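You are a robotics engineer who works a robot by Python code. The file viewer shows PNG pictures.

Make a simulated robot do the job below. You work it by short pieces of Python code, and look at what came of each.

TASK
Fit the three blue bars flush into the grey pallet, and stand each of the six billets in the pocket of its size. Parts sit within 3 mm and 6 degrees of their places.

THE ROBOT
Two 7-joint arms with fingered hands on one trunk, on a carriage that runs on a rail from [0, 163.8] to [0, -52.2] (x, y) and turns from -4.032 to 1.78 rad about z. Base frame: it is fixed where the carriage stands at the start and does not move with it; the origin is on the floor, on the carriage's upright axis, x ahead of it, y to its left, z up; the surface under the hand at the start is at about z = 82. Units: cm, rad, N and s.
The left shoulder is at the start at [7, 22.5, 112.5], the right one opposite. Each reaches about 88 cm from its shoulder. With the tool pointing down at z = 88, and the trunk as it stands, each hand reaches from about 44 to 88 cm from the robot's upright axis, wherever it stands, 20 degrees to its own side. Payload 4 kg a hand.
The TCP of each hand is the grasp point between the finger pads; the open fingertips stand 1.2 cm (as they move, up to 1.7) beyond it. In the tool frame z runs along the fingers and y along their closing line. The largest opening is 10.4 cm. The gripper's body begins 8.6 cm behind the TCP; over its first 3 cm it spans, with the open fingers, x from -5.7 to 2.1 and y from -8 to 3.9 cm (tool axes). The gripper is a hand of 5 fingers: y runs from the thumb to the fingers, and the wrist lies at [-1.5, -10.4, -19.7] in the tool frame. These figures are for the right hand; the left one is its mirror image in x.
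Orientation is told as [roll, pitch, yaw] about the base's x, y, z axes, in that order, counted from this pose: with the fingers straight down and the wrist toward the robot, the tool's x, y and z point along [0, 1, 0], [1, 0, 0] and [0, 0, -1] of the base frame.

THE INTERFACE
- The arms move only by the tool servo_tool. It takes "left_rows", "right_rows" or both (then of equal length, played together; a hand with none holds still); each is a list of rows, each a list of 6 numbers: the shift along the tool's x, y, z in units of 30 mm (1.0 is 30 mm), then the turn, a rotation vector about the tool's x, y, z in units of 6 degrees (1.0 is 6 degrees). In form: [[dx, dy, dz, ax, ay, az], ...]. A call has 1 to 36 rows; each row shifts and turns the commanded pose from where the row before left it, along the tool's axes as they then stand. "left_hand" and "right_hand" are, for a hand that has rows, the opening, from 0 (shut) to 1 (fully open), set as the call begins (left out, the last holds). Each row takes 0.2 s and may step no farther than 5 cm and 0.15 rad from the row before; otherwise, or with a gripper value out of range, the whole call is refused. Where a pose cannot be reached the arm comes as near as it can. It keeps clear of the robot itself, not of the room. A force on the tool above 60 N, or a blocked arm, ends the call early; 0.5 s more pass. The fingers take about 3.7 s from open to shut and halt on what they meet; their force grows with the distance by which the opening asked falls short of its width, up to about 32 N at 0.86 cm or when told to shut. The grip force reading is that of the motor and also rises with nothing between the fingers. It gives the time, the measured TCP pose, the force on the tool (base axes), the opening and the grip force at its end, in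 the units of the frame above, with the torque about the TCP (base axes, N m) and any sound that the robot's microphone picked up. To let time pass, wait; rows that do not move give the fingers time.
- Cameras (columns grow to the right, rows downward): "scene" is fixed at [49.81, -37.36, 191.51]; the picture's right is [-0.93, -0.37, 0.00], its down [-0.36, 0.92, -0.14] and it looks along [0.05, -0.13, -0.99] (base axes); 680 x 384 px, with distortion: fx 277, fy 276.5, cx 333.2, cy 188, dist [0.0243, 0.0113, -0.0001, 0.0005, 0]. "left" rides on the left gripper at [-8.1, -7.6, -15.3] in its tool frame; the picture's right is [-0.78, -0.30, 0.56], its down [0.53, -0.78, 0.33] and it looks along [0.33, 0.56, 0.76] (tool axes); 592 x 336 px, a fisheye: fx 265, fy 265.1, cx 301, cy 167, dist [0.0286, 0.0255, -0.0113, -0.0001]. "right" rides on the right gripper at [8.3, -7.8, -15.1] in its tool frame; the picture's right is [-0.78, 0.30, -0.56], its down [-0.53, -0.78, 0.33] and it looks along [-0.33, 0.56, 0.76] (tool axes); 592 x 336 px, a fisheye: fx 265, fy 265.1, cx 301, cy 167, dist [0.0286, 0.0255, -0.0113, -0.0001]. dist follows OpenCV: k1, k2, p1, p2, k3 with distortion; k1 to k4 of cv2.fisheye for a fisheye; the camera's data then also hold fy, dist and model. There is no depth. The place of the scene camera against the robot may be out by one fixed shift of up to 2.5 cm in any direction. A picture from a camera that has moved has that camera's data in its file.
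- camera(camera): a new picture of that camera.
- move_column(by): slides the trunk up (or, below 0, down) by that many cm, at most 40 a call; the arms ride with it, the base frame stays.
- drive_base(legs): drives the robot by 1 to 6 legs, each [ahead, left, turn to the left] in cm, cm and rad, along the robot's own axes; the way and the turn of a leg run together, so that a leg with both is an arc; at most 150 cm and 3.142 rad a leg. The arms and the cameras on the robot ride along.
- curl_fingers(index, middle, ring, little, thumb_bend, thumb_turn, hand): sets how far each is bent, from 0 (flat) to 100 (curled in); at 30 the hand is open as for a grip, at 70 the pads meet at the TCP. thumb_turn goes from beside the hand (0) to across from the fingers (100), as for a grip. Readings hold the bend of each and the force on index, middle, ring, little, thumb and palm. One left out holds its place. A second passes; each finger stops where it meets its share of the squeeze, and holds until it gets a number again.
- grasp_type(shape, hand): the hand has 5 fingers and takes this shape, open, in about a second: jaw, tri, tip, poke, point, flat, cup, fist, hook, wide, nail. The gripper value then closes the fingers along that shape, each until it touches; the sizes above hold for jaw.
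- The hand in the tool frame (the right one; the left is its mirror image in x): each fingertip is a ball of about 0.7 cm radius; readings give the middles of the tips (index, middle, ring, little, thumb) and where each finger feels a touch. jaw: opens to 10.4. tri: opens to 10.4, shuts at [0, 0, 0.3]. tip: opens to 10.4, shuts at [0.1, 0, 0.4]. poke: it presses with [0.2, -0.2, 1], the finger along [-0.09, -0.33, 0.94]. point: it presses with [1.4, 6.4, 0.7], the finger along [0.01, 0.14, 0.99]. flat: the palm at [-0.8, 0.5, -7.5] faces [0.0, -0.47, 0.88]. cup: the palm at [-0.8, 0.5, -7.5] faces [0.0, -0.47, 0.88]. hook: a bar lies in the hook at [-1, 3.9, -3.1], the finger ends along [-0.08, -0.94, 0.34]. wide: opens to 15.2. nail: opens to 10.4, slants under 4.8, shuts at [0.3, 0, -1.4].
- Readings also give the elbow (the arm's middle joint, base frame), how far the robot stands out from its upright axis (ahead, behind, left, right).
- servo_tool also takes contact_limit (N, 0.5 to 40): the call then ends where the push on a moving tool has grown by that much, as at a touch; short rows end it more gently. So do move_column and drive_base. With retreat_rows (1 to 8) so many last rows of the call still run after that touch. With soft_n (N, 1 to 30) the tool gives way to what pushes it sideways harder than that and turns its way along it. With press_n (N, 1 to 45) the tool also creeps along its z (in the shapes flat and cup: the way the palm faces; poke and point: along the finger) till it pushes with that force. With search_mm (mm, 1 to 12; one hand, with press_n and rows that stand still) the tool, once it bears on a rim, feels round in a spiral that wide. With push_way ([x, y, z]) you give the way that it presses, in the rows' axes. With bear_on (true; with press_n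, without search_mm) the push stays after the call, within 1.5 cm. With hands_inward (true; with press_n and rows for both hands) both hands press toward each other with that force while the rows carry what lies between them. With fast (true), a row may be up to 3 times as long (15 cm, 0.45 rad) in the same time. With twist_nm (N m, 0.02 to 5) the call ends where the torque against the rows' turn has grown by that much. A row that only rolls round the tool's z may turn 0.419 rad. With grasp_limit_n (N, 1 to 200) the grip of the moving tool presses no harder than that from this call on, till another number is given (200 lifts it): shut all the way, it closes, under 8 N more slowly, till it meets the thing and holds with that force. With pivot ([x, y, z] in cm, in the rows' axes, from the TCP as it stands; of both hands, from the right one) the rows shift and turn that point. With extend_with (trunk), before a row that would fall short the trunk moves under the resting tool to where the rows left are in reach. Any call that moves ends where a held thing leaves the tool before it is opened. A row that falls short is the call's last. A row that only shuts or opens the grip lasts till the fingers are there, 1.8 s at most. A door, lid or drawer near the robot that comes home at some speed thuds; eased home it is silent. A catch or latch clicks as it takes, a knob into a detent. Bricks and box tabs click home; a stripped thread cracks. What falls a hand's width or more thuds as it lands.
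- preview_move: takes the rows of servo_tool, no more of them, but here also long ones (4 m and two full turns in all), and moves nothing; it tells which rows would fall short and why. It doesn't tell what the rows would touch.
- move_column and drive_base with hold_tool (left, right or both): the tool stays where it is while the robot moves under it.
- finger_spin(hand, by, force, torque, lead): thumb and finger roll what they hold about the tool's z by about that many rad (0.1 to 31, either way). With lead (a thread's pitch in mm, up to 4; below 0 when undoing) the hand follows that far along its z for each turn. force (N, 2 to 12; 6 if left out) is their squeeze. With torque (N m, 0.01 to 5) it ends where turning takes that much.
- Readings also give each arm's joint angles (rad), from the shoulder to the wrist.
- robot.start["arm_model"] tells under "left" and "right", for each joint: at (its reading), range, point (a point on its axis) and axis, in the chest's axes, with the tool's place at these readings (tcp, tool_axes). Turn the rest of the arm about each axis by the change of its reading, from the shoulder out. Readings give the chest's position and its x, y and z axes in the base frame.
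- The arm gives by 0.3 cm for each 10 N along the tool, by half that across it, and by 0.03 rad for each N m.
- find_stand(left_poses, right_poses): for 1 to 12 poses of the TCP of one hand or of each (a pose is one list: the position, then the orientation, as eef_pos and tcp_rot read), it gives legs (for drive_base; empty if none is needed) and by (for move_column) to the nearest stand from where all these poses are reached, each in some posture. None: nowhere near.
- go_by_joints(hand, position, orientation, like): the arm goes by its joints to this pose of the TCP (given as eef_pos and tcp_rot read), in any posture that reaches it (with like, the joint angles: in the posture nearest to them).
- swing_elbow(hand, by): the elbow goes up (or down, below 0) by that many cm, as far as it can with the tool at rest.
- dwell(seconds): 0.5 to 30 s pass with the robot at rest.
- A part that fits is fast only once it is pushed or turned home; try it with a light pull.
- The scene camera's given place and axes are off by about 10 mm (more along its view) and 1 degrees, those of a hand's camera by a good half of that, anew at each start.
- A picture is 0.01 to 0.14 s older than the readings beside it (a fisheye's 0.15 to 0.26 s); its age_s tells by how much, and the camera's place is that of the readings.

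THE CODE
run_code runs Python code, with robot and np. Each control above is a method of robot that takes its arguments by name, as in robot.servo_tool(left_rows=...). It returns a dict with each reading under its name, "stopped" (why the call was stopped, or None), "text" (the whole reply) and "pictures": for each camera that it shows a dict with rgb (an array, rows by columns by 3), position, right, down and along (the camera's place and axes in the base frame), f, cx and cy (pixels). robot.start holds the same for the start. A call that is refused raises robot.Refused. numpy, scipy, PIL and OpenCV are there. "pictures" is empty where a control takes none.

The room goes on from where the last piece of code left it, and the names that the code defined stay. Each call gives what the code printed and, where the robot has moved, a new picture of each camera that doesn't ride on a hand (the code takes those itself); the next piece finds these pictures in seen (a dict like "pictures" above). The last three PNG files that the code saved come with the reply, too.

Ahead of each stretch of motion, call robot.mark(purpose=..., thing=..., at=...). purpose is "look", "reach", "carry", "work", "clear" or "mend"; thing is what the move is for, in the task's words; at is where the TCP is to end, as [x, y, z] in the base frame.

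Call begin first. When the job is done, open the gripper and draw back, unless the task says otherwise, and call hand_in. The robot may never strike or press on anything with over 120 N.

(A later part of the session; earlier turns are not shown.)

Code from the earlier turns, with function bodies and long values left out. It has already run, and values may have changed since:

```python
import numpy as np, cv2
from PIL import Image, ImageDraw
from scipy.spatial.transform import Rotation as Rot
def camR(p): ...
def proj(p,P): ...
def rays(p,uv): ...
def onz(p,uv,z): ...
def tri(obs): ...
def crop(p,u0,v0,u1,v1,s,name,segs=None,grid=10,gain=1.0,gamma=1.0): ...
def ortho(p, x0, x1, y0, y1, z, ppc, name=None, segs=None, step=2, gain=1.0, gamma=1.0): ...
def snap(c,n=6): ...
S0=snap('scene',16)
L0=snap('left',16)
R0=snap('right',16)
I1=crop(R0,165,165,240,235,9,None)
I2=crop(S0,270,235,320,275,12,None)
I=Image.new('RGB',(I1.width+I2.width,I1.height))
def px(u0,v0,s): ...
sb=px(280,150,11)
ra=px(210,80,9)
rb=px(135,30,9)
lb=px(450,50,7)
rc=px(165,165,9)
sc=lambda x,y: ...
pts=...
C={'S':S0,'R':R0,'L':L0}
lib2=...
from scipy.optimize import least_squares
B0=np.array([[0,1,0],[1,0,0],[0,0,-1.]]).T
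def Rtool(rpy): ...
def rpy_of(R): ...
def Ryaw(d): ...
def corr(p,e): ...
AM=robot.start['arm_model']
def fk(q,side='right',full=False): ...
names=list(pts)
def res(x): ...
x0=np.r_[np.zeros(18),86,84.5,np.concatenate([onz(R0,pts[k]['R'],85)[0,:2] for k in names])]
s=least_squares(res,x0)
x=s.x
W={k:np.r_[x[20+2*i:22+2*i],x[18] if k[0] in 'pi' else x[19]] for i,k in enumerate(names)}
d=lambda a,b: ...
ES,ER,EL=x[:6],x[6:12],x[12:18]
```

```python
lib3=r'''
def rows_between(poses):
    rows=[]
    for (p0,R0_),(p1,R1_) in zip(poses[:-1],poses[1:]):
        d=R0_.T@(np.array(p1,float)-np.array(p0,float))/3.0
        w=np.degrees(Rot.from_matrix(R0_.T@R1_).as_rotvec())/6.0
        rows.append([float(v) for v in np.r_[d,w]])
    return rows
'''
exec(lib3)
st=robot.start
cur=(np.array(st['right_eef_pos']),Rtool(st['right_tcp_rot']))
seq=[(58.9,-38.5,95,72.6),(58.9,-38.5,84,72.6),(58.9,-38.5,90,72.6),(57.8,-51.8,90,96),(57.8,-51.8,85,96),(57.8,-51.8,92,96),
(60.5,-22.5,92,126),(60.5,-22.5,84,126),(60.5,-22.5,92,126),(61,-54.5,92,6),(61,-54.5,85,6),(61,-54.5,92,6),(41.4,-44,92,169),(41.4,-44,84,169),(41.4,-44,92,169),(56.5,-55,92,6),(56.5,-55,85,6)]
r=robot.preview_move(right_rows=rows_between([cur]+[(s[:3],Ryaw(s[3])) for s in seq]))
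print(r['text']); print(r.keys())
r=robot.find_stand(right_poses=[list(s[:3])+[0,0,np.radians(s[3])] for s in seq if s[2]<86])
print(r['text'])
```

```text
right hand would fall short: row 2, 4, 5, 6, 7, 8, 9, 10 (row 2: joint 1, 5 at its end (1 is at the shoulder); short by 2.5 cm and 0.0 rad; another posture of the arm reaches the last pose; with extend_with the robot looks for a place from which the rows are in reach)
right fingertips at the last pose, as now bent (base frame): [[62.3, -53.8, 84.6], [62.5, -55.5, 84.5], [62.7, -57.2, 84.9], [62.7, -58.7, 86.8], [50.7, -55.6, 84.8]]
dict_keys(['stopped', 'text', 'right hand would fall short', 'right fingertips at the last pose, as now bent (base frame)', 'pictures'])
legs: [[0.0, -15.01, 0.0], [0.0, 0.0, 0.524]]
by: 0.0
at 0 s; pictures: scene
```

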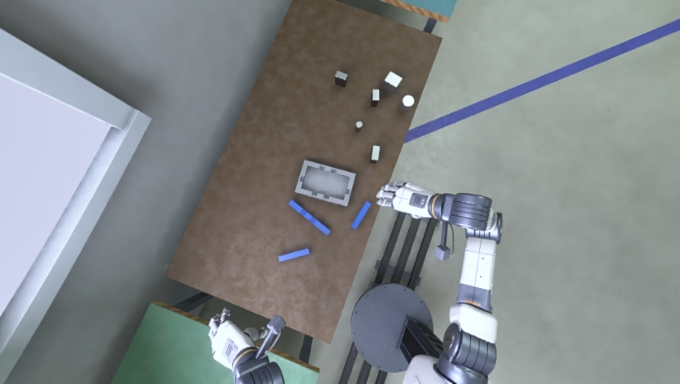

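```python
lib4=r'''
_m=AM['right']; _A=np.array(_m['axis']);_A/=np.linalg.norm(_A,axis=1)[:,None]; _C=np.array(_m['point']); _q0=np.array(_m['at']); RNG=np.array(_m['range'])
_K=[np.array([[0,-a[2],a[1]],[a[2],0,-a[0]],[-a[1],a[0],0]]) for a in _A]; _K2=[k@k for k in _K]
def fkj(q):
    R=np.eye(3);t=np.zeros(3);Js=[];As=[]
    for i in range(7):
        Js.append(R@_C[i]+t);As.append(R@_A[i]); a=q[i]-_q0[i]
        Ri=np.eye(3)+np.sin(a)*_K[i]+(1-np.cos(a))*_K2[i]
        t=t+R@(_C[i]-Ri@_C[i]);R=R@Ri
    P=R@np.array(_m['tcp'])+t; Rt=R@np.array(_m['tool_axes']).T
    Js=np.array(Js);As=np.array(As)
    return P,Rt,np.vstack([np.cross(As,P-Js).T/30,As.T]),Js
def ik(P,R,q,n=60,ns=0.3):
    q=np.array(q,float); mid=RNG.mean(1); h=(RNG[:,1]-RNG[:,0])/2
    for it in range(n):
        p,r,J,Js=fkj(q); e=np.r_[(P-p)/30,cv2.Rodrigues(R@r.T)[0].ravel()]
        Jp=J.T@np.linalg.inv(J@J.T+1e-3*np.eye(6))
        g=np.exp(-np.clip(q-RNG[:,0],-.2,9)/.25)-np.exp(-np.clip(RNG[:,1]-q,-.2,9)/.25)
        dq=Jp@e+((np.eye(7)-Jp@J)@g*ns if it<n-6 else 0)
        q+=dq*min(1,0.3/max(1e-9,np.abs(dq).max()))
    return q,np.linalg.norm(e),min((q-RNG[:,0]).min(),(RNG[:,1]-q).min()),Js
def to_chest(P,R,stand):
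    y,h,z=stand; Rz=Rot.from_euler('z',h).as_matrix()
    return Rz.T@(np.array(P,float)-[0,y,112.55+z]),Rz.T@R
def track(seq,stand,q,verbose=False):
    prev=None; ms=[]
    for s in seq:
        s=np.array(s,float)
        if prev is not None:
            n=int(max(np.linalg.norm(s[:3]-prev[:3])/10,abs(s[3]-prev[3])/25))+1
            for t in np.linspace(0,1,n+1)[1:-1]:
                w=prev+(s-prev)*t; q,e,m,Js=ik(*to_chest(w[:3],Ryaw(w[3]),stand),q,n=12)
        q,e,m,Js=ik(*to_chest(s[:3],Ryaw(s[3]),stand),q,n=30); prev=s
        ms.append(m if e<.01 else -9)
        if verbose: print(s,q.round(2),round(e,3),round(m,2),Js[3].round(0))
    return np.round(ms,2)
'''
exec(lib4)
np.set_printoptions(suppress=True,linewidth=160)
q0=st['right_joint angles']
seqb=[(34.5,-50,110.7,0),(58.9,-38.5,84,72.6),(57.8,-51.8,85,96),(60.5,-22.5,84,126),(61,-54.5,85,6),(41.4,-44,84,169),(56.5,-55,85,6)]
track(seqb,(0,0,0),q0,True)
track(seqb,(0,0,15),q0,True)
for y in [0,-15,-30,-45]:
  for h in [0,.4]:
    for z in [-10,0,10,20]:
        print(y,h,z,track(seqb,(y,h,z),q0))
```

```text
[ 34.5 -50.  110.7   0. ] [-0.54  1.3   1.4   2.04  1.57 -1.79  0.2 ] 0.0 0.21 [  4. -56.  -6.]
[ 58.9 -38.5  84.   72.6] [-1.27  2.23  0.71  1.16  2.77 -0.99 -1.6 ] 0.0 -0.12 [ 28. -49.   5.]
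[ 57.8 -51.8  85.   96. ] [-1.71  2.49  1.11  0.05  2.61 -1.86 -2.25] 0.034 -0.55 [ 32. -45.  -2.]
[ 60.5 -22.5  84.  126. ] [-1.47  3.17  2.57 -0.59  1.   -1.71 -2.55] 0.0 -0.63 [ 41. -20.   5.]
[ 61.  -54.5  85.    6. ] [-1.22  2.66  2.61 -0.98  1.25 -0.75 -1.54] 0.0 -1.02 [ 35. -37.  12.]
[ 41.4 -44.   84.  169. ] [-1.08  2.6   3.12 -1.27 -0.37 -1.41 -3.18] 0.0 -1.3 [ 32. -40.  16.]
[ 56.5 -55.   85.    6. ] [-1.12  2.61  2.61 -1.15  1.27 -0.71 -1.7 ] 0.0 -1.18 [ 33. -39.  15.]
[ 34.5 -50.  110.7   0. ] [-0.57  0.96  1.12  2.19  1.31 -1.56  0.05] 0.0 0.32 [ -2. -51. -16.]
[ 58.9 -38.5  84.   72.6] [ 0.76  0.73 -0.64  0.87  1.59 -1.32 -1.49] 0.0 0.68 [ 26. -44. -18.]
[ 57.8 -51.8  85.   96. ] [ 1.05  0.71 -0.73  0.32  1.49 -1.72 -2.2 ] 0.142 0.28 [ 34. -41. -10.]
[ 60.5 -22.5  84.  126. ] [ 1.1   0.24 -0.94  0.32  1.47 -1.68 -2.22] 0.0 0.29 [ 37. -29. -14.]
[ 61.  -54.5  85.    6. ] [ 0.67  0.98 -0.74  0.97  1.43 -0.73 -0.41] 0.0 0.93 [ 21. -50. -15.]
[ 41.4 -44.   84.  169. ] [ 1.11  1.02 -1.62  1.28  1.74 -1.67 -2.72] 0.0 0.28 [ 24. -51.  -9.]
[ 56.5 -55.   85.    6. ] [ 0.93  1.22 -1.41  1.16  1.78 -0.46 -0.35] 0.0 1.08 [ 18. -54.  -8.]
0 0 -10 [ 0.06  0.07 -0.33 -0.16  0.34  0.24  0.57]
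0 0 0 [ 0.21 -0.12 -9.   -0.63 -1.02 -1.3  -1.18]
0 0 10 [ 0.35 -0.42 -9.   -0.57 -0.27 -0.14 -0.13]
0 0 20 [ 0.32  0.64 -9.   -9.    0.77  0.22  0.99]
0 0.4 -10 [-0.19  0.43  0.18  0.29  0.55 -0.31  0.48]
0 0.4 0 [0.05 0.59 0.22 0.36 0.66 0.28 0.57]
0 0.4 10 [0.22 0.68 0.25 0.45 0.41 0.24 0.54]
0 0.4 20 [ 0.35  0.68 -9.   -0.69 -0.8  -1.16 -0.95]
-15 0 -10 [ 0.3   0.08  0.01 -0.32  0.39  0.23  0.5 ]
-15 0 0 [ 0.14 -0.09 -0.16 -0.37  0.13  0.05  0.06]
-15 0 10 [-0.03 -0.34 -0.43 -0.58 -0.02 -0.16  0.06]
-15 0 20 [-0.07  0.91  0.45 -9.   -1.07 -1.15 -1.24]
-15 0.4 -10 [-0.43  0.74  0.3   0.11  0.56 -0.04  0.5 ]
-15 0.4 0 [0.   0.78 0.49 0.45 0.65 0.33 0.52]
-15 0.4 10 [-0.07  0.88  0.58  0.53  0.81  0.28  0.68]
-15 0.4 20 [-0.12  0.85  0.58  0.58  0.89  0.7  -0.16]
-30 0 -10 [ 0.28 -0.01  0.01 -0.7   0.2  -0.03 -0.41]
-30 0 0 [ 0.01 -0.14 -0.13 -0.74 -0.44 -0.1  -0.42]
-30 0 10 [-0.18 -0.26 -0.24 -9.   -0.12 -0.27 -0.07]
-30 0 20 [-0.23 -0.55 -0.54 -9.   -0.39 -0.52 -0.35]
-30 0.4 -10 [0.17 0.63 0.56 0.47 0.43 0.28 0.28]
-30 0.4 0 [-0.13  0.23  0.42 -0.2  -0.05  0.34  0.31]
-30 0.4 10 [-0.38  0.02  0.12 -0.34  0.28 -0.    0.44]
-30 0.4 20 [-0.46  1.01  0.89  0.68  0.79  0.61  0.66]
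-45 0 -10 [-0.04 -0.34 -0.09 -9.   -1.56 -1.43 -1.74]
-45 0 0 [-0.06 -0.41 -0.19 -9.   -1.53 -1.41 -1.71]
-45 0 10 [-0.14 -0.62 -0.33 -9.   -0.25 -0.57 -0.22]
-45 0 20 [-0.26 -0.63 -0.57 -9.   -1.2  -1.23 -1.38]
-45 0.4 -10 [ 0.21  0.19  0.32 -0.38  0.4   0.13  0.25]
-45 0.4 0 [-0.04  0.04  0.12 -0.4  -0.57 -0.01 -0.59]
-45 0.4 10 [-0.25 -0.14 -0.03 -0.56 -0.01 -0.17  0.01]
-45 0.4 20 [-0.31 -0.49 -0.32 -9.   -0.3  -0.45 -0.3 ]
at 0 s; pictures: none, as the robot has not moved
```

```python
seqall=seqb[1:]+[(44.5,-69,87,15),(52,-49.7,88,96),(54,-77,87,60),(58,-49,88,96),(67.3,-92.5,87,91),(63,-48.5,88,96),(52.3,-90.5,87,22),(59,-55,88,6),(40,-92.5,87,6),(64,-54.5,88,6),(47,-99,87,-8),(53,-55.5,88,6),(67.3,-92.5,87,-89)]
import time;t=time.time()
for y in [-25,-33,-41,-50]:
  for h in [.3,.5,.7]:
    for z in [6,14]:
        P=Rot.from_euler('z',h).apply([34.5,-50,110.7])+[0,y,z]
        m=track([tuple(P)+(np.degrees(h),)]+seqall,(y,h,z),q0)
        print(y,h,z,m)
print(time.time()-t)
```

```text
-25 0.3 6 [ 0.21 -0.02  0.03 -0.36  0.06  0.07  0.1   0.45  0.47  0.81  0.63 -9.    0.52  0.81  0.45  0.55  0.44  0.73  0.34  0.36]
-25 0.3 14 [ 0.21 -0.32 -0.27 -0.56  0.03 -0.16  0.08  0.59  0.11  0.09 -0.03 -9.   -0.96 -1.   -1.67 -0.99 -1.5  -0.58 -1.85 -9.  ]
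-25 0.5 6 [ 0.21  0.69  0.66  0.56  0.54  0.4   0.41  0.26  0.68  0.68  0.89 -9.   -1.21 -0.66 -1.86 -1.01 -1.7  -0.62 -2.03 -0.35]
-25 0.5 14 [ 0.21  0.83  0.8   0.61  0.67  0.6   0.55  0.38  0.79  0.76  1.   -9.   -1.09 -0.47 -1.74 -0.87 -1.59 -0.42 -1.9  -9.  ]
-25 0.7 6 [ 0.21  0.62  0.41  0.6   0.4   0.4   0.38  0.13  0.44  0.57  0.54 -9.    0.47  0.36  0.19  0.32  0.17  0.26  0.2  -1.26]
-25 0.7 14 [ 0.21  0.68  0.53  0.63  0.58  0.35  0.53  0.52  0.44  0.39  0.51 -9.   -1.16 -0.15 -1.76 -0.66 -1.63 -9.    0.3  -9.  ]
-33 0.3 6 [ 0.21 -0.08 -0.02 -0.44 -0.16 -0.04 -0.12  0.26  0.68  0.36  0.82 -9.    0.63  0.49  0.45  0.45  0.63  0.56  0.25  0.63]
-33 0.3 14 [ 0.21 -0.34 -0.29 -0.63 -0.1  -0.23 -0.12  0.39  0.79  0.65  0.74 -9.    0.62  0.61  0.57  0.58  0.73  0.69  0.38  0.66]
-33 0.5 6 [ 0.21  0.13  0.45 -0.3   0.04  0.48  0.31  0.26  0.57  0.59  0.79 -9.    0.71  0.56  0.35  0.25  0.52  0.47  0.17  0.76]
-33 0.5 14 [ 0.21  0.8   0.96  0.65  0.59  0.53  0.45  0.39  0.68  0.77  0.9  -9.   -1.2  -0.98 -1.84 -1.27 -1.68 -0.98 -2.01 -0.63]
-33 0.7 6 [ 0.21  0.56  0.53  0.6   0.39  0.38  0.26  0.04  0.51  0.45  0.65 -9.    0.63  0.44  0.08  0.39  0.04  0.47  0.13 -1.37]
-33 0.7 14 [ 0.21  0.7   0.58  0.65  0.53  0.53  0.41  0.21  0.63  0.36  0.83 -9.    0.92  0.16  0.42  0.08  0.56  0.21  0.26  0.82]
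-41 0.3 6 [ 0.21 -0.12 -0.09 -0.53 -0.49 -0.13 -0.38  0.11  0.07  0.48  0.74 -9.   -1.18 -1.44 -1.86 -1.75 -1.68 -1.5  -2.07 -0.93]
-41 0.3 14 [ 0.21 -0.26 -0.17 -0.71 -0.13 -0.3  -0.12  0.25 -0.04  0.43 -0.12 -9.   -0.2   0.76  0.56  0.5   0.74  0.7   0.37  0.5 ]
-41 0.5 6 [ 0.21  0.03  0.17 -0.41 -0.19 -0.01 -0.2   0.08  0.52  0.51  0.75 -9.   -1.35 -1.43 -1.99 -1.7  -1.82 -1.45 -2.18 -1.04]
-41 0.5 14 [ 0.21 -0.24 -0.03 -0.51 -0.01 -0.17  0.    0.22  0.12  0.73  0.86 -9.    0.81  0.67  0.44  0.23  0.6   0.38  0.26  0.75]
-41 0.7 6 [ 0.21  0.57  0.63  0.62  0.33  0.23  0.19  0.1   0.43  0.38  0.65 -9.    0.56  0.38  0.23  0.13  0.39  0.33  0.05  0.75]
-41 0.7 14 [ 0.21  0.71  0.58  0.7   0.47  0.57  0.35  0.24  0.55  0.52  0.76 -9.    0.21  0.58 -0.07  0.68 -0.04  0.71 -0.1   0.63]
-50 0.3 6 [ 0.21 -0.2  -0.15 -9.   -0.88 -0.25 -0.93 -0.09 -0.03  0.64  0.71  0.2   0.83  0.61  0.51  0.28  0.61  0.5   0.31  0.32]
-50 0.3 14 [ 0.21 -0.35 -0.24 -9.   -1.56 -1.28 -1.71 -2.13 -1.5  -1.55 -1.25 -9.   -1.   -1.58 -1.69 -1.89 -1.51 -1.66 -1.88 -0.96]
-50 0.5 6 [ 0.21 -0.06  0.01 -0.54 -0.63 -0.13 -0.72 -0.06  0.16  0.57  0.77  0.37  0.85  0.43 -0.65  0.31 -0.6   0.35 -0.76 -1.42]
-50 0.5 14 [ 0.21 -0.29 -0.11 -9.   -0.12 -0.28 -0.12  0.11  0.65  0.43  0.88 -9.    0.94  0.55 -0.65  0.44 -0.51  0.58 -0.61 -1.57]
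-50 0.7 6 [ 0.21  0.08  0.41 -0.29  0.34  0.05  0.2  -0.08  0.42  0.42  0.49  0.47  0.72  0.23  0.23 -0.13  0.4   0.08  0.05  0.73]
-50 0.7 14 [ 0.21 -0.21  0.04 -0.51  0.01 -0.16 -0.01  0.09  0.23  0.62  0.11 -9.    0.84  0.37  0.36 -0.04  0.52  0.19  0.19  0.74]
4.871471643447876
at 0 s; pictures: none, as the robot has not moved
```

```python
VIEWS=[]
def state(r):
    global ST
    ST=r; return np.array(r['right_eef_pos']),Rtool(r['right_tcp_rot'])
def brief(r):
    state(r)
    print('t',r['time_s'],'stop',r['stopped'],'pos',r['right_eef_pos'],'rot',np.degrees(r['right_tcp_rot']).round(2),'F',r['right_contact_force'],'T',r['right_ft_torque'],'open',r['right_opening'],'gf',r['right_grasp_force'])
    print('   q',r['right_joint angles'],'ff',r['right_finger forces'],'tips',r['right_fingertips'])
    for k in r:
        if k not in robot.start and k!='pictures': print('   ',k,r[k])
def view(tag,n=10):
    p=snap('right',n); p['tag']=tag; p['tcp']=np.array(ST['right_eef_pos']); p['Rt']=Rtool(ST['right_tcp_rot']); p['tips']=np.array(ST['right_fingertips']); VIEWS.append(p); return p
state(robot.start); R0['tag']='start'; R0['tcp'],R0['Rt']=cur; R0['tips']=np.array(ST['right_fingertips']); VIEWS.append(R0)
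robot.mark(purpose='reach',thing='long blue bar',at=[55.5,-56.6,110.7])
r=robot.drive_base(legs=[[0,-32,0],[0,0,0.55]]); brief(r)
if not r['stopped']:
    r=robot.move_column(by=13,hold_tool='right'); brief(r)
print(r['text'])
V1=view('stand'); crop(V1,0,0,592,336,2,'a.png',grid=50)
```

```text
t 3.8 stop None pos [55.69, -57.28, 110.53] rot [-0.06  0.11 31.23] F [0.0, -0.1, 0.8] T [0.02, -0.03, -0.01] open 10.38 gf 0.0
   q [-0.07, 1.25, 1.044, 2.03, 1.478, -1.944, 0.19] ff [0.0, 0.0, 0.0, 0.0, 0.0, 0.0] tips [[0.58, 5.75, 0.31], [-1.12, 5.85, 0.37], [-2.79, 5.91, 0.01], [-4.29, 5.77, -1.93], [-0.03, -5.92, 0.18]]
t 6.5 stop None pos [55.69, -57.18, 110.63] rot [ 0.    0.   31.17] F [0.5, -0.2, 0.3] T [-0.04, 0.01, 0.02] open 10.38 gf 0.1
   q [-0.218, 0.894, 1.007, 2.178, 1.232, -1.824, 0.01] ff [0.1, 0.0, 0.0, 0.0, 0.0, 0.1] tips [[0.58, 5.75, 0.31], [-1.12, 5.85, 0.37], [-2.79, 5.91, 0.01], [-4.29, 5.77, -1.93], [-0.03, -5.92, 0.18]]
time_s: 6.5
left_eef_pos: [57.11, -7.08, 127.85]
left_tcp_rot: [0.0, -0.001, 0.546]
left_contact_force: [-0.2, 0.9, -0.5]
left_ft_torque: [-0.04, 0.02, -0.03]
left_opening: 10.37
left_grasp_force: 0.1
left_shape: jaw
left_bend: [30.0, 30.0, 30.0, 30.0, 30.0, 97.0]
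left_finger forces: [0.0, 0.0, 0.0, 0.1, 0.0, 0.0]
left_fingertips: [[-0.59, 5.78, 0.3], [1.03, 5.89, 0.34], [2.89, 5.97, -0.03], [4.28, 5.67, -1.86], [0.05, -5.95, 0.19]]
left_joint angles: [1.95, 0.021, -1.435, 1.15, -1.868, 1.578, -2.032]
left_elbow: [21.8, 5.57, 138.13]
right_eef_pos: [55.69, -57.18, 110.63]
right_tcp_rot: [0.0, 0.0, 0.544]
right_contact_force: [0.5, -0.2, 0.3]
right_ft_torque: [-0.04, 0.01, 0.02]
right_opening: 10.38
right_grasp_force: 0.1
right_shape: jaw
right_bend: [30.0, 30.0, 30.0, 30.0, 30.0, 97.0]
right_finger forces: [0.1, 0.0, 0.0, 0.0, 0.0, 0.1]
right_fingertips: [[0.58, 5.75, 0.31], [-1.12, 5.85, 0.37], [-2.79, 5.91, 0.01], [-4.29, 5.77, -1.93], [-0.03, -5.92, 0.18]]
right_joint angles: [-0.218, 0.894, 1.007, 2.178, 1.232, -1.824, 0.01]
right_elbow: [29.11, -73.06, 105.61]
trunk travel left (down, up): [-75.0, 19.0]
robot x, y, heading: [0.03, -31.89, 0.548]
stands out: [124.0, 32.5, 193.0, 57.6]
chest position: [0.06, -32.36, 125.39]
chest axes: [[0.8547, 0.5192, -0.0001], [-0.5192, 0.8547, 0.0], [0.0001, 0.0001, 1.0]]
at 6 s; pictures: scene, a.png
```

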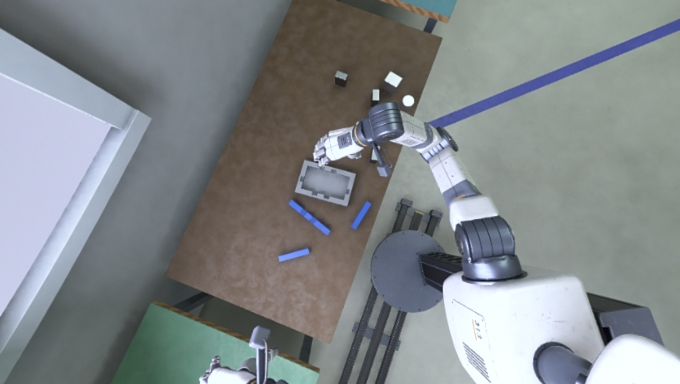

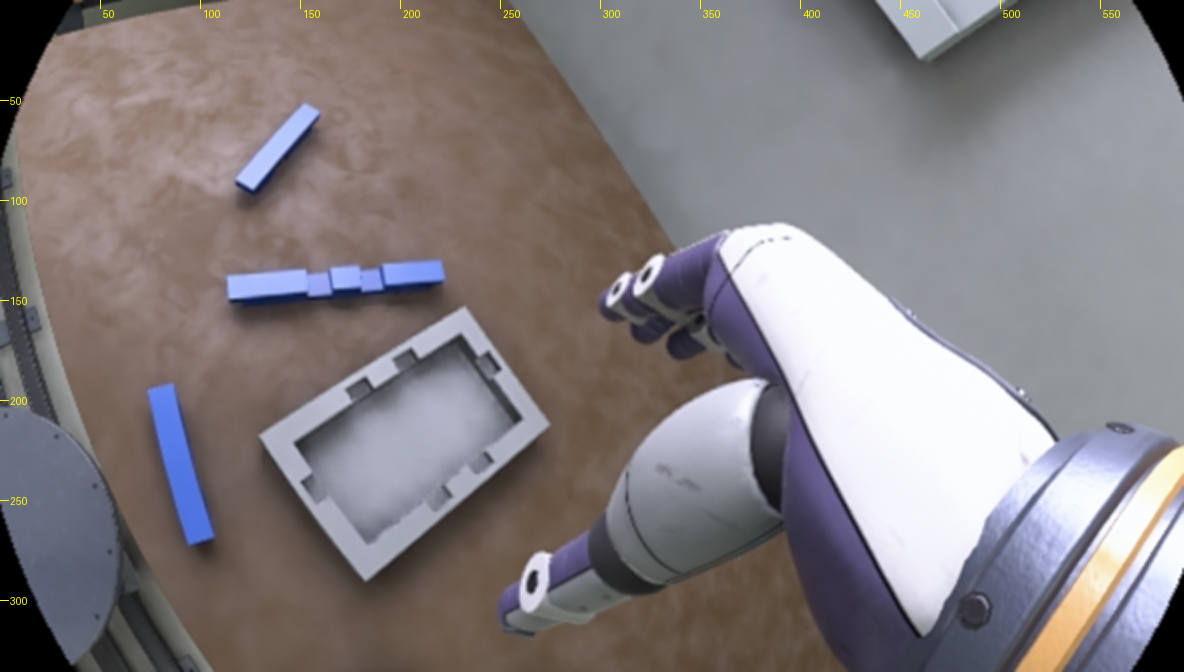

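```python
lib5=r'''
from scipy.ndimage import map_coordinates
PAR={};PRI={}
def setp(k,v,s=None):
    PAR[k]=np.atleast_1d(np.array(v,float)).copy()
    if s is not None: PRI[k]=(PAR[k].copy(),np.ones(len(PAR[k]))*np.array(s,float))
def poseRt(v):
    R=Rot.from_euler('z',v[3],degrees=True).as_matrix()
    if len(v)>4: R=R@Rot.from_rotvec(np.radians([v[4],v[5],0])).as_matrix()
    return R,np.array(v[:3])
def loop(pts,z): 
    return [((*pts[i],z),(*pts[(i+1)%len(pts)],z),'t') for i in range(len(pts))]
def rect(u0,u1,v0,v1,z): return loop([(u0,v0),(u1,v0),(u1,v1),(u0,v1)],z)
def shape(kind,P):
    # edges (a,b,type) with the top face on the left of a->b ; boxes for occlusion ; origin = middle of the top
    Li,Wi,wall,sw,sd,vL,u1,u2=P['pd']; bw,Ll,Ls,nw,n1,n2=P['bd']; bh,ph,pdep=P['hd']
    if kind=='pallet':
        a,b=Li/2,Wi/2; h=sw/2
        E=rect(-a-wall,a+wall,-b-wall,b+wall,0)
        inn=[(-a,-b),(u1-h,-b),(u1-h,-b-sd),(u1+h,-b-sd),(u1+h,-b),(u2-h,-b),(u2-h,-b-sd),(u2+h,-b-sd),(u2+h,-b),(a,-b),(a,vL-h),(a+sd,vL-h),(a+sd,vL+h),(a,vL+h),(a,b),(u2+h,b),(u2+h,b+sd),(u2-h,b+sd),(u2-h,b),(u1+h,b),(u1+h,b+sd),(u1-h,b+sd),(u1-h,b),(-a,b),(-a,vL+h),(-a-sd,vL+h),(-a-sd,vL-h),(-a,vL-h)]
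        E+=loop(inn[::-1],0)
        Bx=[(-a-wall,a+wall,-b-wall,-b-sd,-ph,0),(-a-wall,a+wall,b+sd,b+wall,-ph,0),(-a-wall,-a-sd,-b-wall,b+wall,-ph,0),(a+sd,a+wall,-b-wall,b+wall,-ph,0)]
        return E,Bx
    if kind=='long':
        c=[-Ll/2,n1-nw/2,n1+nw/2,n2-nw/2,n2+nw/2,Ll/2];E=[];Bx=[(-Ll/2+1.3,Ll/2-1.3,-bw/2,bw/2,-bh,-bh/2)]
        for i in (0,2,4): E+=rect(c[i],c[i+1],-bw/2,bw/2,0); Bx.append((c[i],c[i+1],-bw/2,bw/2,-bh/2,0))
        return E,Bx
    if kind=='short':
        return rect(-Ls/2,Ls/2,-bw/2,bw/2,0),[(-Ls/2,Ls/2,-bw/2,bw/2,-bh/2,0),(-Ls/2+1.3,Ls/2-1.3,-bw/2,bw/2,-bh,-bh/2)]
    if kind.startswith('box'):
        l,w,h=P[kind]; E=rect(-l/2,l/2,-w/2,w/2,0)
        E+=[(a,b,'o') for a,b,t in rect(-l/2,l/2,-w/2,w/2,-h)]+[(a,(a[0],a[1],-h),'o') for a,b,t in E]
        return E,[(-l/2,l/2,-w/2,w/2,-h,0)]
    if kind.startswith('cyl'):
        d,h=P[kind]; t=np.arange(24)*np.pi/12; pts=list(zip(d/2*np.cos(t),d/2*np.sin(t)))
        return [(a,b,'c') for a,b,_ in loop(pts,0)]+[(a,b,'cb') for a,b,_ in loop(pts,-h)],[('cyl',d/2,-h,0)]
def objpose(key,P,v):
    R,t=poseRt(P[key])
    if key.startswith('h_'):   # held: pose in the hand's yaw frame
        Rh=v['Rt']@B0.T; return Rh@R,Rh@t+v['tcp']
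    return R,t
def vcam(v,P,held=False):
    c=corr(v,P['E'+v.get('cam','R')])
    return corr(c,P['v_'+v['tag']]) if ('v_'+v['tag'] in P and not held) else c
def occluded(o,X,v,P,pad=0.0,skip=None):
    occ=np.zeros(len(X),bool)
    for kind,key in v['objs']+v.get('occ',[]):
        R,t=objpose(key,P,v); a=(o-t)@R; D=(X-o)@R; m=-0.03 if key==skip else pad
        for b in shape(kind,P)[1]:
            if b[0]=='cyl':
                A=(D[:,:2]**2).sum(1);Bq=D[:,:2]@a[:2];Cq=a[:2]@a[:2]-(b[1]+m)**2;ds=Bq**2-A*Cq;sq=np.sqrt(np.maximum(ds,0))
                z1=(b[2]-m-a[2])/D[:,2];z2=(b[3]+m-a[2])/D[:,2]
                tn=np.maximum((-Bq-sq)/A,np.minimum(z1,z2));tf=np.minimum((-Bq+sq)/A,np.maximum(z1,z2)); occ|=(ds>0)&(tn<tf)&(tn<1);continue
            lo=np.array(b[0::2])-m;hi=np.array(b[1::2])+m
            t1=(lo-a)/(D+1e-12);t2=(hi-a)/(D+1e-12)
            tn=np.minimum(t1,t2).max(1);tf=np.maximum(t1,t2).min(1); occ|=(tn<tf)&(tn<1)
    return occ
def measure(v,P,rng=3.0,step=2.5):
    im=v['rgb']; out=[]; lum=im.mean(2)
    for kind,key in v['objs']:
        c=vcam(v,P,key.startswith('h_')); R,t=objpose(key,P,v); E,_=shape(kind,P); rec=[]
        for ei,(a,b,ty) in enumerate(E):
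            if (key,ei) in v.get('skip',()) : continue
            if ty in('o','cb') and not v.get('sides',False): continue
            A=R@a+t;B=R@b+t; q=proj(c,[A,B]); Lp=np.linalg.norm(q[1]-q[0])
            if ty in('c','cb'): ts=np.array([.5])
            else:
                if Lp<6: continue
                ts=np.linspace(2.5/Lp,1-2.5/Lp,min(30,max(1,int((Lp-5)/step)+1)))
            X=A+ts[:,None]*(B-A); uv=proj(c,X); T=proj(c,X+(B-A)*1e-3)-uv; T/=np.linalg.norm(T,axis=1)[:,None]
            N=np.stack([-T[:,1],T[:,0]],1)  # outward
            oc=occluded(c['position'],X,v,P,0.1,key)
            s=np.arange(-rng-2,rng+2.01,.25)
            for j in range(len(ts)):
                u_,v_=uv[j]
                if oc[j] or not(4<u_<im.shape[1]-5 and 4<v_<im.shape[0]-5): continue
                if 'mask' in v and v['mask'][int(round(v_)),int(round(u_))]: continue
                pp=uv[j][None,None]+s[:,None,None]*N[j]+np.array([-1,0,1.])[None,:,None]*T[j]
                pr=cv2.remap(im.astype(np.float32),pp[...,0].astype(np.float32),pp[...,1].astype(np.float32),cv2.INTER_LINEAR).mean(1)
                if kind in('long','short'): f=pr[:,2]*0.5+pr.mean(1)*0.5
                else: f=pr.mean(1)
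                g=np.zeros(len(s)); g[3:-3]=(f[:-6]-f[6:])
                if ty in('o','cb') or v.get('abs',False):
                    g[3:-3]=np.linalg.norm(pr[:-6]-pr[6:],axis=1)/1.7
                w=np.where(np.abs(s)<=rng)[0]; k=w[np.argmax(g[w])]
                if k in(w[0],w[-1]) or g[k]<v.get('thr',9): continue
                gg=np.maximum(g[k-4:k+5]-0.6*g[k],0); off=(gg*s[k-4:k+5]).sum()/gg.sum()
                pol=np.sign(pr[k-4].mean()-pr[k+4].mean())
                rec.append((ei,ts[j],*(uv[j]+off*N[j]),*N[j],g[k],pol))
        if rec: out.append((kind,key,np.array(rec)))
    v['meas']=out
def resid_view(v,P):
    r=[];cs={}
    for kind,key,m in v['meas']:
        h=key.startswith('h_')
        if h not in cs: cs[h]=vcam(v,P,h)
        c=cs[h]; R,t=objpose(key,P,v); E,_=shape(kind,P); A=np.array([e[0] for e in E]);B=np.array([e[1] for e in E]); i=m[:,0].astype(int)
        X=(A[i]+m[:,1:2]*(B[i]-A[i]))@R.T+t
        r.append(((proj(c,X)-m[:,2:4])*m[:,4:6]).sum(1)+P['bias'][0 if v.get('cam','R')!='S' else 1]*m[:,7])
    return np.concatenate(r) if r else np.zeros(0)
TEX=[]
def solve(views,free,extra=None,sig=0.5,tex=True,quiet=False):
    sl={};n=0
    for k in free: sl[k]=slice(n,n+len(PAR[k]));n+=len(PAR[k])
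    tags={v['tag'] for v in views}
    rob=lambda r,c:np.sign(r)*c*np.sqrt(np.log1p((r/c)**2))
    def f(x):
        P=dict(PAR); P.update({k:x[s] for k,s in sl.items()})
        r=[rob(resid_view(v,P),0.4)/sig for v in views]
        if tex:
            for va,vb,ua,ub in TEX:
                if va['tag'] in tags and vb['tag'] in tags:
                    r.append(rob((proj(vcam(vb,P),onz(vcam(va,P),ua,P['zt'][0]))-ub).ravel(),0.4)/sig)
        r+=[(P[k]-PRI[k][0])/PRI[k][1] for k in free if k in PRI]
        if extra: r.append(np.array(extra(P)))
        return np.concatenate(r)
    s=least_squares(f,np.concatenate([PAR[k] for k in free]),method='lm',max_nfev=12*(n+1),diff_step=None)
    sd=np.sqrt(np.diag(np.linalg.pinv(s.jac.T@s.jac)))
    for k in free:
        PAR[k]=s.x[sl[k]].copy()
        if not quiet: print(k,PAR[k].round(3),'+-',sd[sl[k]].round(2))
    if not quiet: print({v['tag']:(len(resid_view(v,PAR)),round(float(np.median(np.abs(resid_view(v,PAR)))),2)) for v in views if v['meas']})
def overlay(v,box,s,name,objs=None,pts=True,**kw):
    u0,v0,u1,v1=box; I=crop(v,u0,v0,u1,v1,s,None,grid=20,**kw); D=ImageDraw.Draw(I); f=lambda u,w:((u-u0+.5)*s-.5,(w-v0+.5)*s-.5)
    for kind,key in (objs or v['objs']):
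        c=vcam(v,PAR,key.startswith('h_')); R,t=objpose(key,PAR,v)
        for a,b,ty in shape(kind,PAR)[0]:
            D.line([f(*w) for w in proj(c,np.linspace(R@a+t,R@b+t,10))],fill=(255,0,0))
    if pts:
        for kind,key,m in v.get('meas',[]):
            for w in m: x,y=f(w[2],w[3]); D.ellipse([x-1,y-1,x+1,y+1],fill=(0,255,0))
    if name: I.save(name)
    return I
'''
exec(lib5)
setp('ES',np.zeros(6),[1.7]*3+[.8]*3);setp('ER',np.zeros(6),[.5]*3+[.5]*3);setp('EL',np.zeros(6),[.5]*3+[.5]*3)
PAR['ES']=ES.copy();PAR['ER']=ER.copy();PAR['EL']=EL.copy()
setp('pd',[16.7,9.15,1.9,2.35,1.25,1.0,-0.9-0.7,2.95],1);setp('bd',[2.06,19,11.4,2.35,-1.6,2.95],1);setp('hd',[2.4,3.4,2.4],1);setp('bias',[0,0],.2);setp('zt',82.5,2)
setp('pal',[57.94,-52.77,86.18,5.9],5);setp('L',[58.86,-38.47,85.08,-17.4],5);setp('a',[58.9,-23.7,85.08,-143.7],5);setp('b',[40.99,-46.26,85.08,-101.4],5)
S0['tag']='S0';S0['cam']='S';L0['tag']='L0';L0['cam']='L'
objs0=[('pallet','pal'),('long','L'),('short','a'),('short','b')]
for v in (S0,L0,R0,V1): v['objs']=list(objs0)
overlay(V1,(60,40,290,300),5,'a.png');overlay(R0,(130,25,330,235),5,'b.png')
```

```text
at 6 s; pictures: a.png, b.png
```

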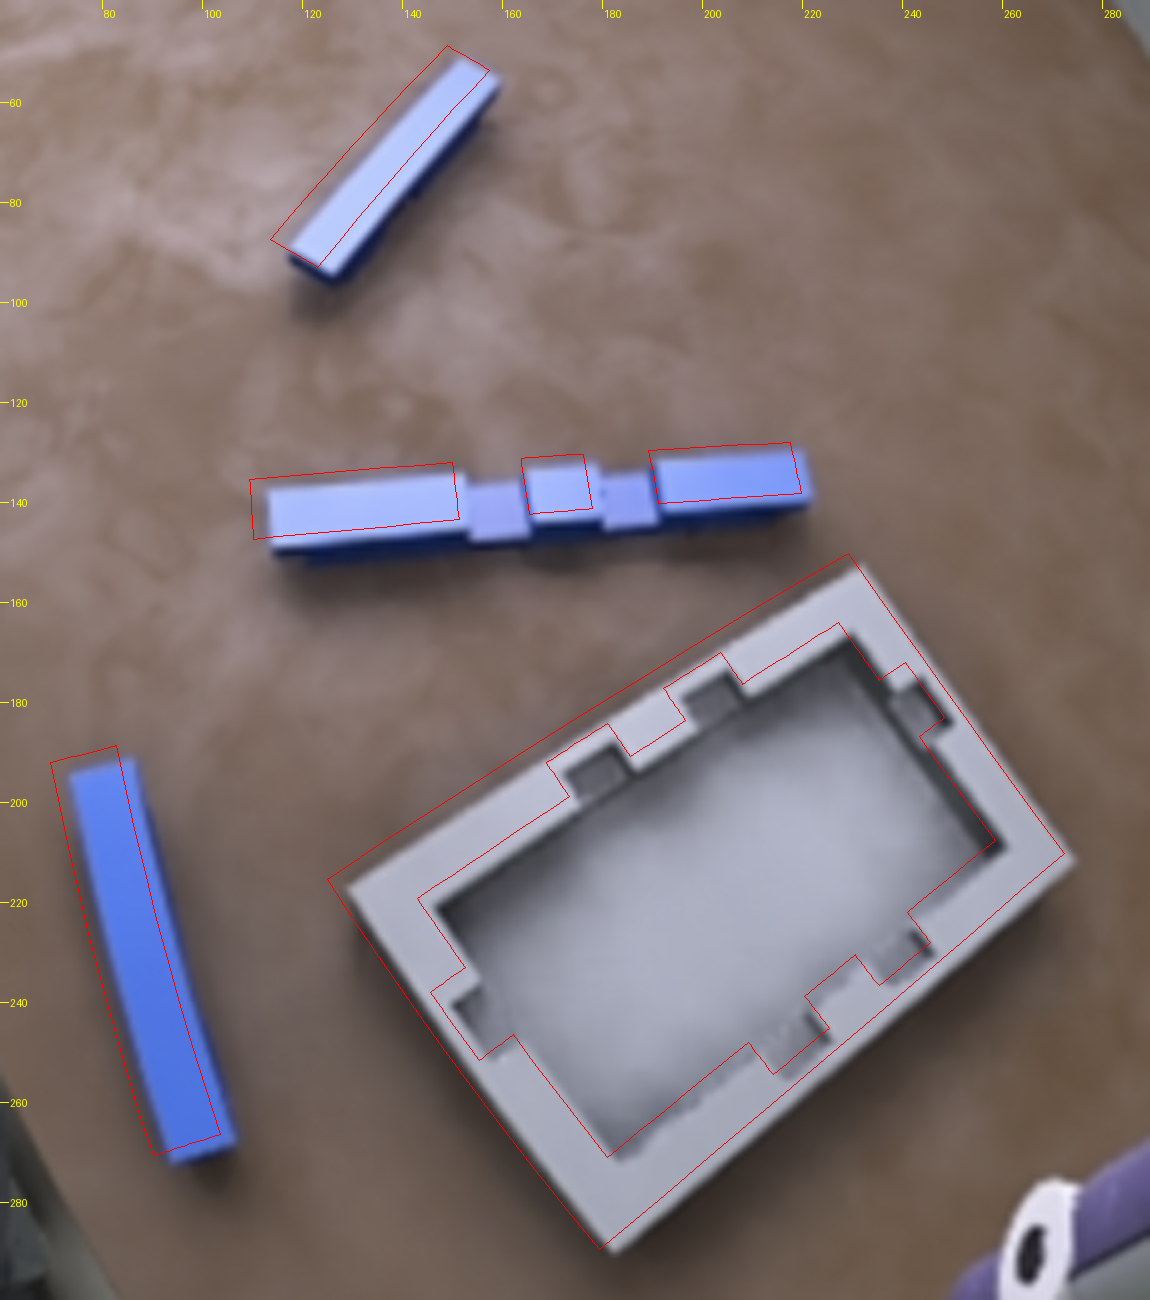

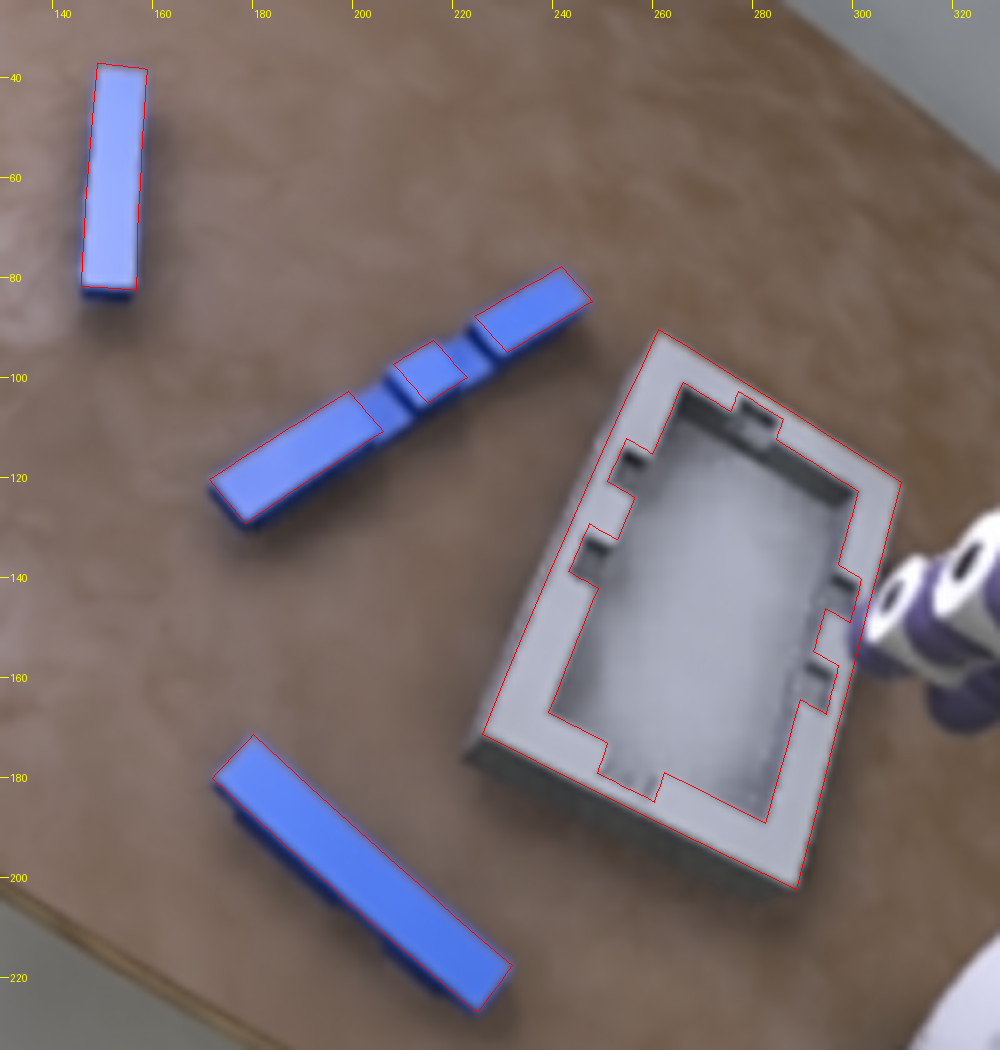

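```python
def polymask(poly,s=2,dil=5):
    m=np.zeros((336,592),np.uint8); cv2.fillPoly(m,[(np.array(poly)/s).astype(np.int32)],1); return cv2.dilate(m,np.ones((2*dil+1,2*dil+1),np.uint8))>0
vig=cv2.dilate((R0['rgb'].max(2)<12).astype(np.uint8)*(np.hypot(*np.meshgrid(np.arange(592)-301,np.arange(336)-167))>270).astype(np.uint8),np.ones((11,11),np.uint8))>0
Mopen=polymask([(598,305),(620,268),(650,252),(730,225),(790,222),(1060,435),(1184,420),(1184,672),(840,672),(785,520),(600,612),(505,638),(497,600),(530,550),(600,520),(640,435),(740,380),(720,355),(675,362),(630,335)])|vig
R0['mask']=Mopen;V1['mask']=Mopen
for v in (R0,V1,L0): setp('v_'+v['tag'],np.zeros(6),[.06]*3+[.06]*3)
vs=[S0,L0,R0,V1]
samez=lambda P:[(P['L'][2]-P['a'][2])/.01,(P['L'][2]-P['b'][2])/.01,(P['pd'][6]-P['bd'][4])/.02,(P['pd'][7]-P['bd'][5])/.02]
free=['ES','ER','EL','pd','bd','pal','L','a','b','v_start','v_stand','v_L0']
t=time.time()
for it,rg in enumerate([5,3,2]):
    for v in vs: measure(v,PAR,rg if v is not S0 else 2)
    solve(vs,free,samez,quiet=it<2)
print(time.time()-t)
overlay(V1,(60,40,290,300),5,'a.png');overlay(R0,(130,25,330,235),5,'b.png')
cur=state(ST)
r=robot.preview_move(right_rows=rows_between([cur]+[(s[:3],Ryaw(s[3])) for s in seq])); print(r['text'])
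```

```text
ES [ 0.172 -0.72   1.536 -0.155  0.187  0.39 ] +- [1.02 1.03 0.74 0.55 0.55 0.32]
ER [ 1.14  -0.164  0.002  0.483 -0.117  0.82 ] +- [0.31 0.42 0.32 0.19 0.16 0.24]
EL [-0.436  0.213  0.946  0.038 -0.503  0.369] +- [0.3  0.27 0.35 0.27 0.35 0.3 ]
pd [16.929  9.275  1.855  2.065  1.207  1.019 -1.827  2.822] +- [0.19 0.1  0.02 0.04 0.02 0.03 0.03 0.04]
bd [ 2.05  19.09  11.459  2.119 -1.829  2.82 ] +- [0.02 0.22 0.13 0.04 0.03 0.04]
pal [ 58.659 -52.787  85.726   5.63 ] +- [0.25 0.4  0.6  0.3 ]
L [ 59.633 -38.344  84.758 -17.531] +- [0.21 0.27 0.61 0.31]
a [  59.77   -23.413   84.759 -143.833] +- [0.19 0.18 0.61 0.34]
b [  41.567  -46.198   84.757 -101.594] +- [0.27 0.34 0.61 0.33]
v_start [ 0.015  0.029  0.027 -0.021  0.035  0.025] +- [0.06 0.06 0.05 0.05 0.06 0.05]
v_stand [ 0.001 -0.032 -0.027  0.028 -0.037 -0.013] +- [0.06 0.06 0.05 0.05 0.06 0.05]
v_L0 [-0.006  0.003  0.014  0.001 -0.007  0.005] +- [0.06 0.06 0.06 0.06 0.06 0.06]
{'S0': (154, 0.08), 'L0': (169, 0.12), 'start': (308, 0.06), 'stand': (422, 0.08)}
3.335186719894409
every row is in reach
right fingertips at the last pose, as now bent (base frame): [[62.1, -53.8, 84.7], [62.4, -55.5, 84.6], [62.6, -57.2, 85.0], [62.5, -58.7, 86.9], [50.5, -55.7, 84.8]]
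at 6 s; pictures: scene, a.png, b.png
```

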